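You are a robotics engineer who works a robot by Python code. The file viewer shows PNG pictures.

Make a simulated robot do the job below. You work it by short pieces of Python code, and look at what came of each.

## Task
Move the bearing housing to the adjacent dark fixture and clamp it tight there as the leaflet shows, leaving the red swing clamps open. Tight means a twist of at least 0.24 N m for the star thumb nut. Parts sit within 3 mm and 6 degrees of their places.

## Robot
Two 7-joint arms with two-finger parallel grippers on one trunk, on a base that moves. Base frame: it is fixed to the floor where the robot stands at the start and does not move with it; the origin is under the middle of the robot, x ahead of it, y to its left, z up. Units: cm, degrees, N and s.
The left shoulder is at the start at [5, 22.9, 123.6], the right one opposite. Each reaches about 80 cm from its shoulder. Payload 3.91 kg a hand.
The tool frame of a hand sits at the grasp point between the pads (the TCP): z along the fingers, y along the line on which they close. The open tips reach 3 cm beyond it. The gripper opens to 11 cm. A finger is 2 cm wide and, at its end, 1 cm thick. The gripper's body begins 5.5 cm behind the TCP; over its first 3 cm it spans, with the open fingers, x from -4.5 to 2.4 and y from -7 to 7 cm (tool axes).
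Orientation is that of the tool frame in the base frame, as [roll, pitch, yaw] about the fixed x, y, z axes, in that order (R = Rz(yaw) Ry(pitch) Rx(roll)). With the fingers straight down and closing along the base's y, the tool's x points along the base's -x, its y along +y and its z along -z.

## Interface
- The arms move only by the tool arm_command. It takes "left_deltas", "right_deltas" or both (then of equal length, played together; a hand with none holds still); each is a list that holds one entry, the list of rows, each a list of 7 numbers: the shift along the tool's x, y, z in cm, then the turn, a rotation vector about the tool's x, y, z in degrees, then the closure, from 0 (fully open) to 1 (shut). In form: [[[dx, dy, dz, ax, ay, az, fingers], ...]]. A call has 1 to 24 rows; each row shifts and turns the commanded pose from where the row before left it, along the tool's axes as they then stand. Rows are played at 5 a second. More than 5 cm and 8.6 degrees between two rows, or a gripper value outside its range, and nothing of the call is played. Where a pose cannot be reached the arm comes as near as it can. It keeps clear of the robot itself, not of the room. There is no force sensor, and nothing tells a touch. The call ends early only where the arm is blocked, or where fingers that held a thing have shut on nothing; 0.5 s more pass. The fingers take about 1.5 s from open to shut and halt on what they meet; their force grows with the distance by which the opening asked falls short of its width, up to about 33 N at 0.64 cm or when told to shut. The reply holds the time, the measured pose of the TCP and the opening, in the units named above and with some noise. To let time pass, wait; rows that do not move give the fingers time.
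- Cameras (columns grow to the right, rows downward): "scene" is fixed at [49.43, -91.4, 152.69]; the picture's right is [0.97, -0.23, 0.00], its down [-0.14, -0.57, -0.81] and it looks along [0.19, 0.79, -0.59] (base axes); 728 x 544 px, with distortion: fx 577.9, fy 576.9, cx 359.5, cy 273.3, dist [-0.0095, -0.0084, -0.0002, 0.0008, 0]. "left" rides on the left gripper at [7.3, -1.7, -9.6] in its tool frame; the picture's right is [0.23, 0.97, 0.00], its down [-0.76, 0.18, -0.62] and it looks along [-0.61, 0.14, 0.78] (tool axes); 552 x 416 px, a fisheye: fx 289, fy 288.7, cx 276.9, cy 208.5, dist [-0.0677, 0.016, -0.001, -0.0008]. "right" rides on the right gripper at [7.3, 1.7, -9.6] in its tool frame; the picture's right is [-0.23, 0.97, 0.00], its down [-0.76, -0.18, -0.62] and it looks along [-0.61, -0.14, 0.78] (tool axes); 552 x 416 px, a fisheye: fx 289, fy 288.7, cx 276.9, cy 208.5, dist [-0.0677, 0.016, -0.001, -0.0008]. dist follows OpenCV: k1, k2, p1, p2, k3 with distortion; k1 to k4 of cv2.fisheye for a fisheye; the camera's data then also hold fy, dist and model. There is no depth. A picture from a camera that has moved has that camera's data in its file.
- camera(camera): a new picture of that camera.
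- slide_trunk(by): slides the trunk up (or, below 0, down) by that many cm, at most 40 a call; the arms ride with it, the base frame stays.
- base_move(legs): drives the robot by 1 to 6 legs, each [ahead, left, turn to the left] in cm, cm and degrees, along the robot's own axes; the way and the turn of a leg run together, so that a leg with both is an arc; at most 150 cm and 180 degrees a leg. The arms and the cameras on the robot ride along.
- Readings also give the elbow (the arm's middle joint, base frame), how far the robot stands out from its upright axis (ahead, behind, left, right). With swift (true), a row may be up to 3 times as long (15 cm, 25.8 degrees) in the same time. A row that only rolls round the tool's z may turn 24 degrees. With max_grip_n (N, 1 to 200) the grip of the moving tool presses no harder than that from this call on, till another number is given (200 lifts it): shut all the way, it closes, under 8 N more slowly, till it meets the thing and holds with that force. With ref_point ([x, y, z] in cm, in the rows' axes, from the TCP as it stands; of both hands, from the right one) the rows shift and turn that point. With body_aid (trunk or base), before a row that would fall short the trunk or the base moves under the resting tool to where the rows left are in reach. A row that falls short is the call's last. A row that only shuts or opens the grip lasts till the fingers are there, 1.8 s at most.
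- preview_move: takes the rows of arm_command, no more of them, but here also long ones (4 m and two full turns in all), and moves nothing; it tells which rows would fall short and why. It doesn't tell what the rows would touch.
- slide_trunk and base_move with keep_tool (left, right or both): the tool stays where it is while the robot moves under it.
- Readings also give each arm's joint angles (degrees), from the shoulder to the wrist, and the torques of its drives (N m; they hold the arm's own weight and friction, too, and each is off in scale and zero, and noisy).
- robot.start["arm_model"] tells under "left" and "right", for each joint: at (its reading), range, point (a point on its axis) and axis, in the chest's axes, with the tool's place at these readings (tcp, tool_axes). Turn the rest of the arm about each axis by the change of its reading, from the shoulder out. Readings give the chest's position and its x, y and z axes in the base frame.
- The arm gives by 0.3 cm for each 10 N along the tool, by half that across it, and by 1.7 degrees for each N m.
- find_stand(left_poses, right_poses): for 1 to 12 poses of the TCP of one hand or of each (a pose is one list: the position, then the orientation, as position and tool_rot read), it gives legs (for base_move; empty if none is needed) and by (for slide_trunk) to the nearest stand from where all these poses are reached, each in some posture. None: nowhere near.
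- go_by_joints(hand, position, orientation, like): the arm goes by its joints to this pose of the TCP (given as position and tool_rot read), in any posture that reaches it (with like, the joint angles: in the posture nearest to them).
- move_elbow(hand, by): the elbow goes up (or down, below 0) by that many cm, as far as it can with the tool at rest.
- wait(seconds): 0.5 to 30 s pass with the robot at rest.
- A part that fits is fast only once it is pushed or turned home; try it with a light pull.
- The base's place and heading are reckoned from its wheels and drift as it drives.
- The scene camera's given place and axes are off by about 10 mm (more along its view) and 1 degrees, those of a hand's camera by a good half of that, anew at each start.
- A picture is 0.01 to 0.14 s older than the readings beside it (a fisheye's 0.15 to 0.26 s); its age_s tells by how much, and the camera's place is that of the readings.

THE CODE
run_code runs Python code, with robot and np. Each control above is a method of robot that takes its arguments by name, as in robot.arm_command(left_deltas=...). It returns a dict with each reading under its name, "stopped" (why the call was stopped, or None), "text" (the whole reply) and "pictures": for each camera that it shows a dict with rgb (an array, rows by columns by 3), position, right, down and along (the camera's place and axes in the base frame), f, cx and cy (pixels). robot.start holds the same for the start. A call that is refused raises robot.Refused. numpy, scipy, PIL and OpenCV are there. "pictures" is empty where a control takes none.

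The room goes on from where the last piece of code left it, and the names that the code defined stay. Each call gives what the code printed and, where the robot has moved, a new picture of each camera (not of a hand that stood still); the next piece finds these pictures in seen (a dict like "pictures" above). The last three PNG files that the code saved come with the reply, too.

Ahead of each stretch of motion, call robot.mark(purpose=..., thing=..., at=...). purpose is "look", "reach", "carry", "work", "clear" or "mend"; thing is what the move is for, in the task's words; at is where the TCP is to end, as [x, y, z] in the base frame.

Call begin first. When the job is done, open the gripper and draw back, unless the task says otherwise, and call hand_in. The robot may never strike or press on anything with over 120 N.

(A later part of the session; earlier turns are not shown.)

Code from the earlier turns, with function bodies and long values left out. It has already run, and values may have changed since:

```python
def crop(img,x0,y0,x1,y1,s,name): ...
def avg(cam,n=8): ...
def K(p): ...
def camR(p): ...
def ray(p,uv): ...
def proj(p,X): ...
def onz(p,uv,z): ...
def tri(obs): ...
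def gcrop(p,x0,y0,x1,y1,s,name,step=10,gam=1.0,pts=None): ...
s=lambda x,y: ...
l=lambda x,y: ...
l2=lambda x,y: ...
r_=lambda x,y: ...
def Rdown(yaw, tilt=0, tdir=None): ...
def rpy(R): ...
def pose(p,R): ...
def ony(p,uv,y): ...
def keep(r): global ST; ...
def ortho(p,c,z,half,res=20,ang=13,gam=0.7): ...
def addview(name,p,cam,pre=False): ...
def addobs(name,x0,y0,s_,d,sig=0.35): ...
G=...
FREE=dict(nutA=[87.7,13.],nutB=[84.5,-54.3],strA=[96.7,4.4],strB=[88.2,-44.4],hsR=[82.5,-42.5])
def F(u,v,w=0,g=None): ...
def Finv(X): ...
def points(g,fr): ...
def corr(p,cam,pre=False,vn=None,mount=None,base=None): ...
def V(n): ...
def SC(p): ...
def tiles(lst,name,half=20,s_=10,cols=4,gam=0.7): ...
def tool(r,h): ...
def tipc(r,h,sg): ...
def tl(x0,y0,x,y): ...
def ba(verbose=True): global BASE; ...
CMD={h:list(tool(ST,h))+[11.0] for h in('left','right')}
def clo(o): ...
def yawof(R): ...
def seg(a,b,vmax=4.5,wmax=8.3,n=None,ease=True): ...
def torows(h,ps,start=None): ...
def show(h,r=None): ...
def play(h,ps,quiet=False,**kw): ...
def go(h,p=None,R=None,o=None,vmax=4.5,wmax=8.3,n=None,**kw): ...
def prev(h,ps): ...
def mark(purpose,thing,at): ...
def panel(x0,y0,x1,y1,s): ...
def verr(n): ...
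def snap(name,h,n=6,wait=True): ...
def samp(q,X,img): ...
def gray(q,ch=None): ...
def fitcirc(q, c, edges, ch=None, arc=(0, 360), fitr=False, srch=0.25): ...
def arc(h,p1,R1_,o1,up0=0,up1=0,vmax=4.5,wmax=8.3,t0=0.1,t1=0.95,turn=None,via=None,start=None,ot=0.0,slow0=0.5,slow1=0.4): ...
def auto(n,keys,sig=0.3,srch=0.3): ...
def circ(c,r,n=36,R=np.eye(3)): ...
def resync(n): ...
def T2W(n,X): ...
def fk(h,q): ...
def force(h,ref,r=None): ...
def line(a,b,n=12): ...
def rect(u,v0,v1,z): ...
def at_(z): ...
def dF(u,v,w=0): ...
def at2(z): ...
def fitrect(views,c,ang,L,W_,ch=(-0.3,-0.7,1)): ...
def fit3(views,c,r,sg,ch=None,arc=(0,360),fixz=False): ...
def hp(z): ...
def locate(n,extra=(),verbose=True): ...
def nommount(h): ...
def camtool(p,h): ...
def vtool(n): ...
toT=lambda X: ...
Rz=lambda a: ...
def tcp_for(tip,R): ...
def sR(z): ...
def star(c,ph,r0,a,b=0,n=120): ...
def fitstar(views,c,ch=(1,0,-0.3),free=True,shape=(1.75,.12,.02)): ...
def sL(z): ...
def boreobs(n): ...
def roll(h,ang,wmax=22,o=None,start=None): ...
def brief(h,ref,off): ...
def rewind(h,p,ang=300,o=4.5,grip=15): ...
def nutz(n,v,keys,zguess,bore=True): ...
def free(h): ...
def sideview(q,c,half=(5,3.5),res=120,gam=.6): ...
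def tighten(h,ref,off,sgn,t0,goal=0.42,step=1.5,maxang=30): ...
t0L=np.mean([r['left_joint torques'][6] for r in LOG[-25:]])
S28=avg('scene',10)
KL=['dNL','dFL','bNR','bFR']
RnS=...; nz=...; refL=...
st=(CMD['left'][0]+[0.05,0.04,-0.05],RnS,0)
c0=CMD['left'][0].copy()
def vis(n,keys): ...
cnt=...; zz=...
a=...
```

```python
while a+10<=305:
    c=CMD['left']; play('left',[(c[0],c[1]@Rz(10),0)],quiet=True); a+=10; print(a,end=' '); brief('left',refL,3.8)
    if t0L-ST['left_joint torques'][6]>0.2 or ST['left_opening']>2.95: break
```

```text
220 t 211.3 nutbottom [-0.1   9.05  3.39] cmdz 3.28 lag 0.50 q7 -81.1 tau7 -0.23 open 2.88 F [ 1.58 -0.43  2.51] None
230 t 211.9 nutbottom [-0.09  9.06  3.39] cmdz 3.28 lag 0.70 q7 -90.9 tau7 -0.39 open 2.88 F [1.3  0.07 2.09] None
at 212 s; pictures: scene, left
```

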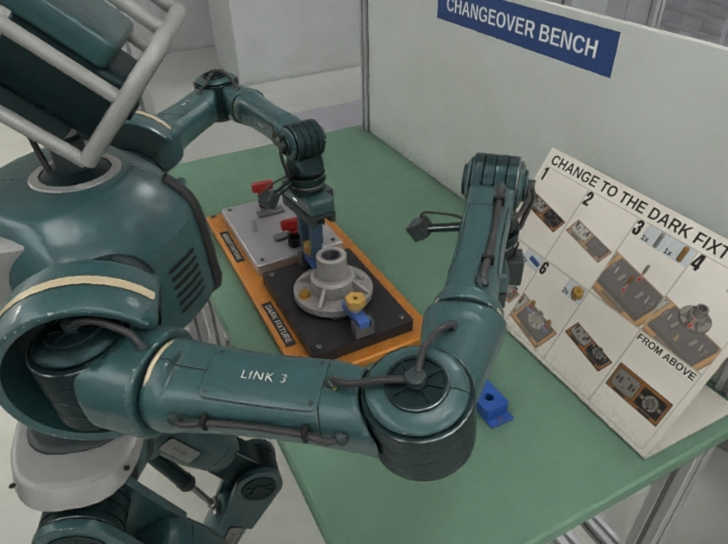

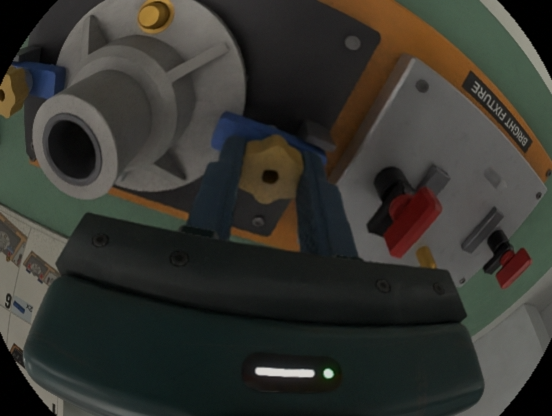

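```python
c=CMD['left']; play('left',[(c[0],c[1]@Rz(4),0)],quiet=True,max_grip_n=200); brief('left',refL,3.8)
if t0L-ST['left_joint torques'][6]<0.48: print(tighten('left',refL,3.8,-1,t0L,goal=0.48,step=3,maxang=18))
snap('L27','left'); brief('left',refL,3.8); print(vis('L27',KL)); nutz('L27',9.10,['dNL','bNR','dFL'],3.33)
q=V('L27'); c,_,_=fitcirc(q,F(0.01,9.1,5.73),[(.42,-1)]); x,O=fitstar([q],c,free=False,shape=(1.56,.125,0)); print((x[2]-yawof(vtool('L27')[1])+30)%60-30)
```

```text
t 212.6 nutbottom [-0.09  9.06  3.39] cmdz 3.28 lag 0.80 q7 -94.8 tau7 -0.48 open 2.85 F [ 1.56 -0.47  3.49] None
t 213.1 nutbottom [-0.09  9.06  3.39] cmdz 3.28 lag 0.90 q7 -97.7 tau7 -0.39 open 2.85 F [1.48 0.93 3.52] None
t 213.5 nutbottom [-0.09  9.06  3.39] cmdz 3.28 lag 1.10 q7 -100.5 tau7 -0.4 open 2.85 F [1.59 1.24 2.63] None
t 214.0 nutbottom [-0.09  9.06  3.39] cmdz 3.28 lag 1.10 q7 -103.4 tau7 -0.6 open 2.85 F [2.51 0.21 2.78] None
9
t 214.5 nutbottom [-0.09  9.06  3.39] cmdz 3.28 lag 0.80 q7 -103.7 tau7 -0.52 open 2.85 F [1.35 0.45 4.01] None
['dNL', 'bNR']
L27 nut bottom by axis [0.01 9.1  3.34] tcp [-0.05  9.09  7.18] top in tool [-0.06  0.01  1.44]
1.4011615360988081
at 215 s; pictures: scene, left
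```

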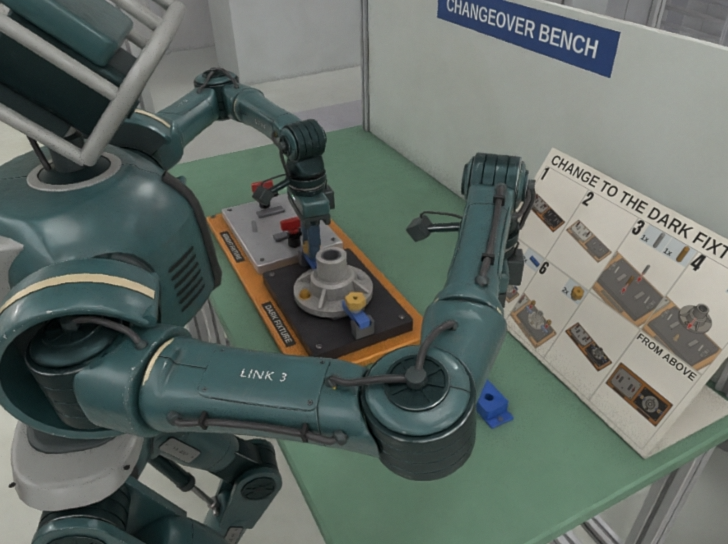

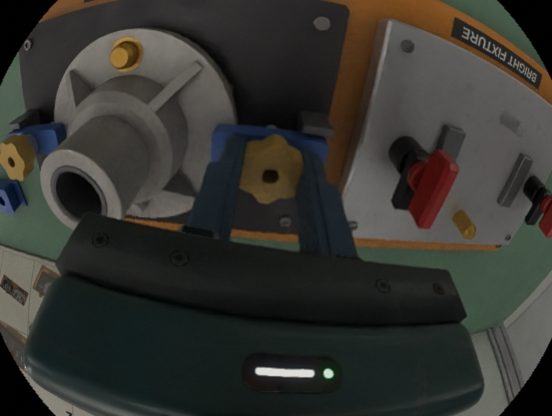

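```python
c=CMD['left']; rest=F(2,13,21)
mark('clear','star thumb nut',rest)
st=(c[0]+[0,0,3.0],c[1],4.8)
ps=[(c[0],c[1],4.8),(c[0]+[0,0,1.0],c[1],4.8),st]+arc('left',rest,c[1],9.0,up0=6,start=st,slow0=0.8,slow1=0.4,ot=0.6)
play('left',ps)
snap('L28','left',n=10); SF=avg('scene',12); qs=SC(SF)
auto('L28',['dNL','bNR','dNR','bNL']); locate('L28'); q=V('L28')
X=np.vstack([circ(F(0,0,2),7,60),circ(F(0,0,8.8),2.6),circ(F(-G['h'],0,2.8),.65,12),circ(F(G['h'],0,2.8),.45,12),rect(1,-12.4,-5.8,3.15)[::4],rect(1,5.8,12.4,3.15)[::4],circ(F(0,9.1,5.72),1.7,18),circ(F(0,-9.1,5.72),1.7,18),rect(2.4,18.3,19.5,5.85)[::4],rect(2.4,36.45,37.65,5.85)[::4]])
gcrop(q,30,0,530,240,3.2,'a.png',gam=.7,pts=proj(q,X)); gcrop(qs,220,170,420,370,6.5,'b.png',gam=.8,pts=proj(qs,X))
for v,old in((-9.11,[SC(S28)]),(9.1,[V('L27')])):
    print(v,[fitstar(w,F(0,v,5.72),free=False,shape=(1.56,.125,0))[0] for w in(old,[qs],[q])])
```

```text
left t 217.6 p [ 62.99   3.32 111.08] yaw 6.3 err [0.03 0.17 0.13] [0.07 0.31 0.3 ] open 9.03 stop None
   q [107.5, 67.8, -79.4, 123.8, -68.5, 108.3, -113.5] tau [7.44, -1.62, 5.58, -2.38, -0.02, -0.09, 0.02]
L28 vn [-0.    0.07 -0.01  0.08  0.01 -0.  ] {'dNL': [0.1, 0.7], 'bNR': [-0.2, -0.2], 'dNR': [0.1, -0.2], 'bNL': [0.3, -0.1]}
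L28 seen-cmd [0.09 0.09 0.06] [0.14 0.35 0.18] fix [ 2.11 13.07 21.06] yaw-Y -6.84
-9.11 [array([-0.  ,  0.06, 36.94]), array([-0.  ,  0.06, 36.97]), array([ 0.01,  0.05, 41.13])]
9.1 [array([0.02, 0.03, 8.18]), array([0.02, 0.01, 8.42]), array([0.  , 0.  , 7.24])]
at 218 s; pictures: scene, left, a.png, b.png
```

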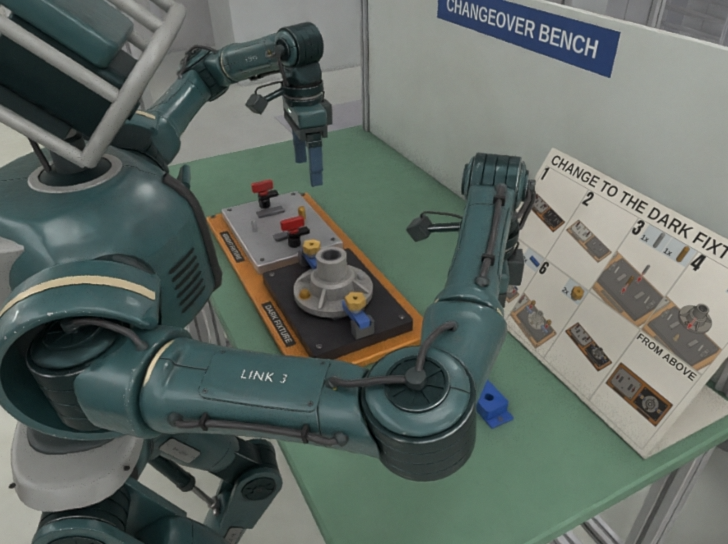

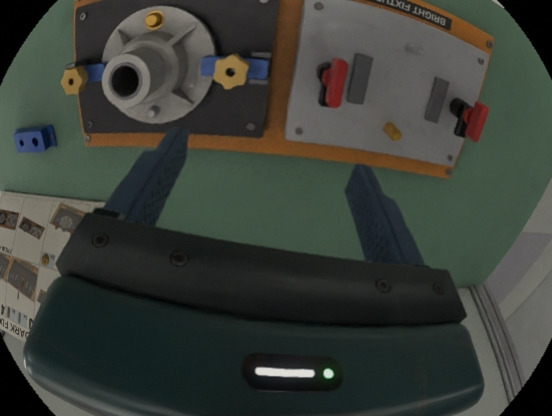

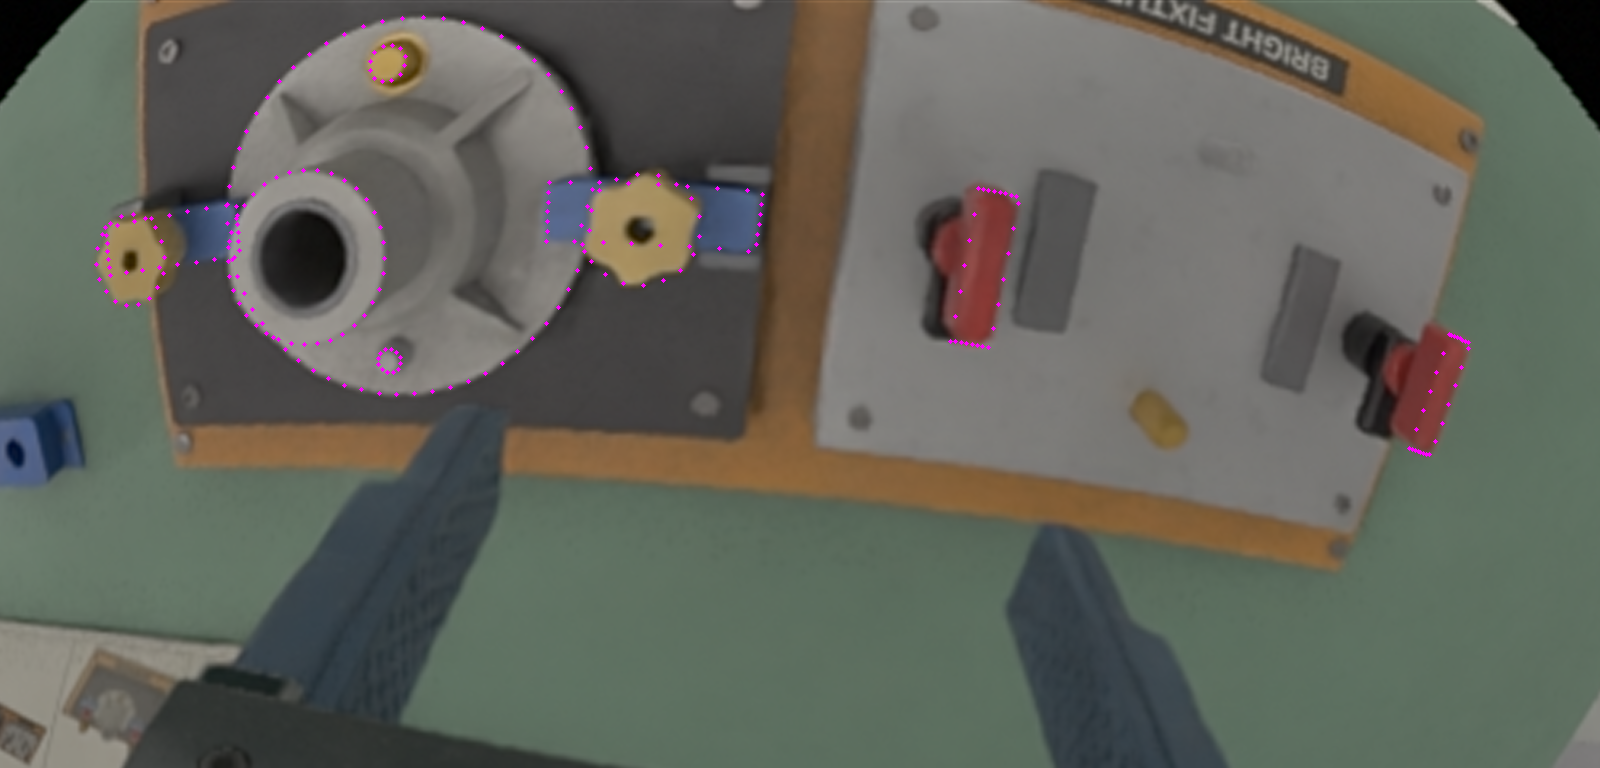

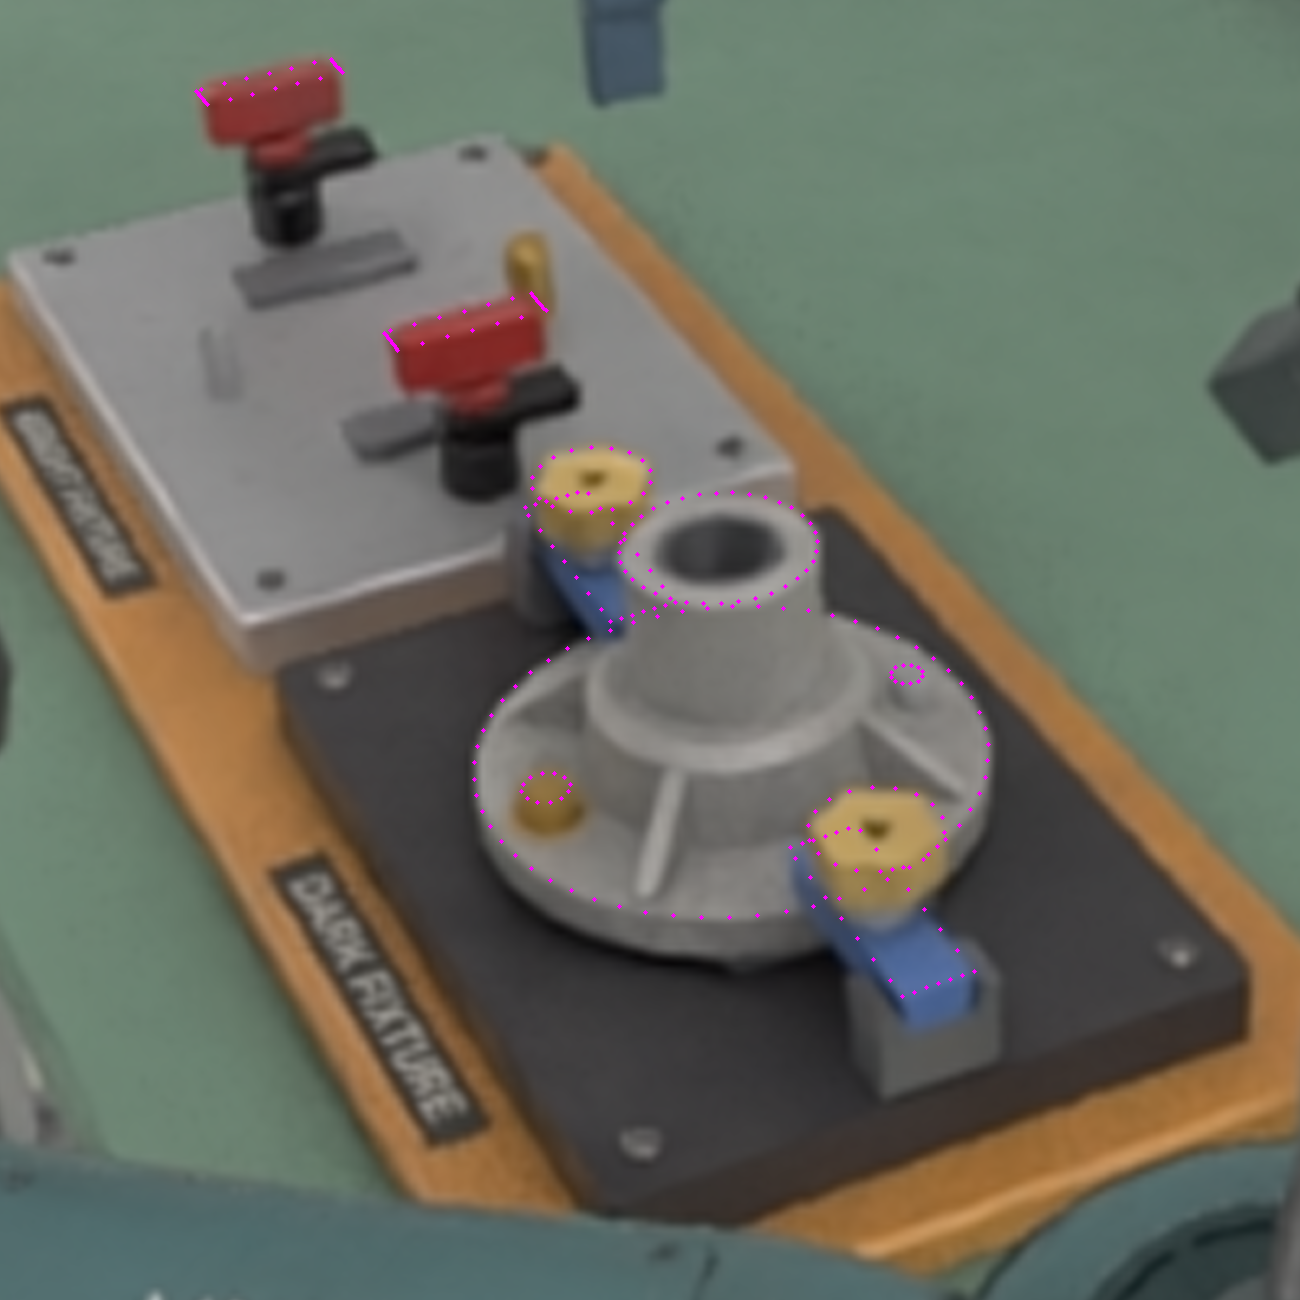

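Request:
hand_in()

```text
Handed in.
```

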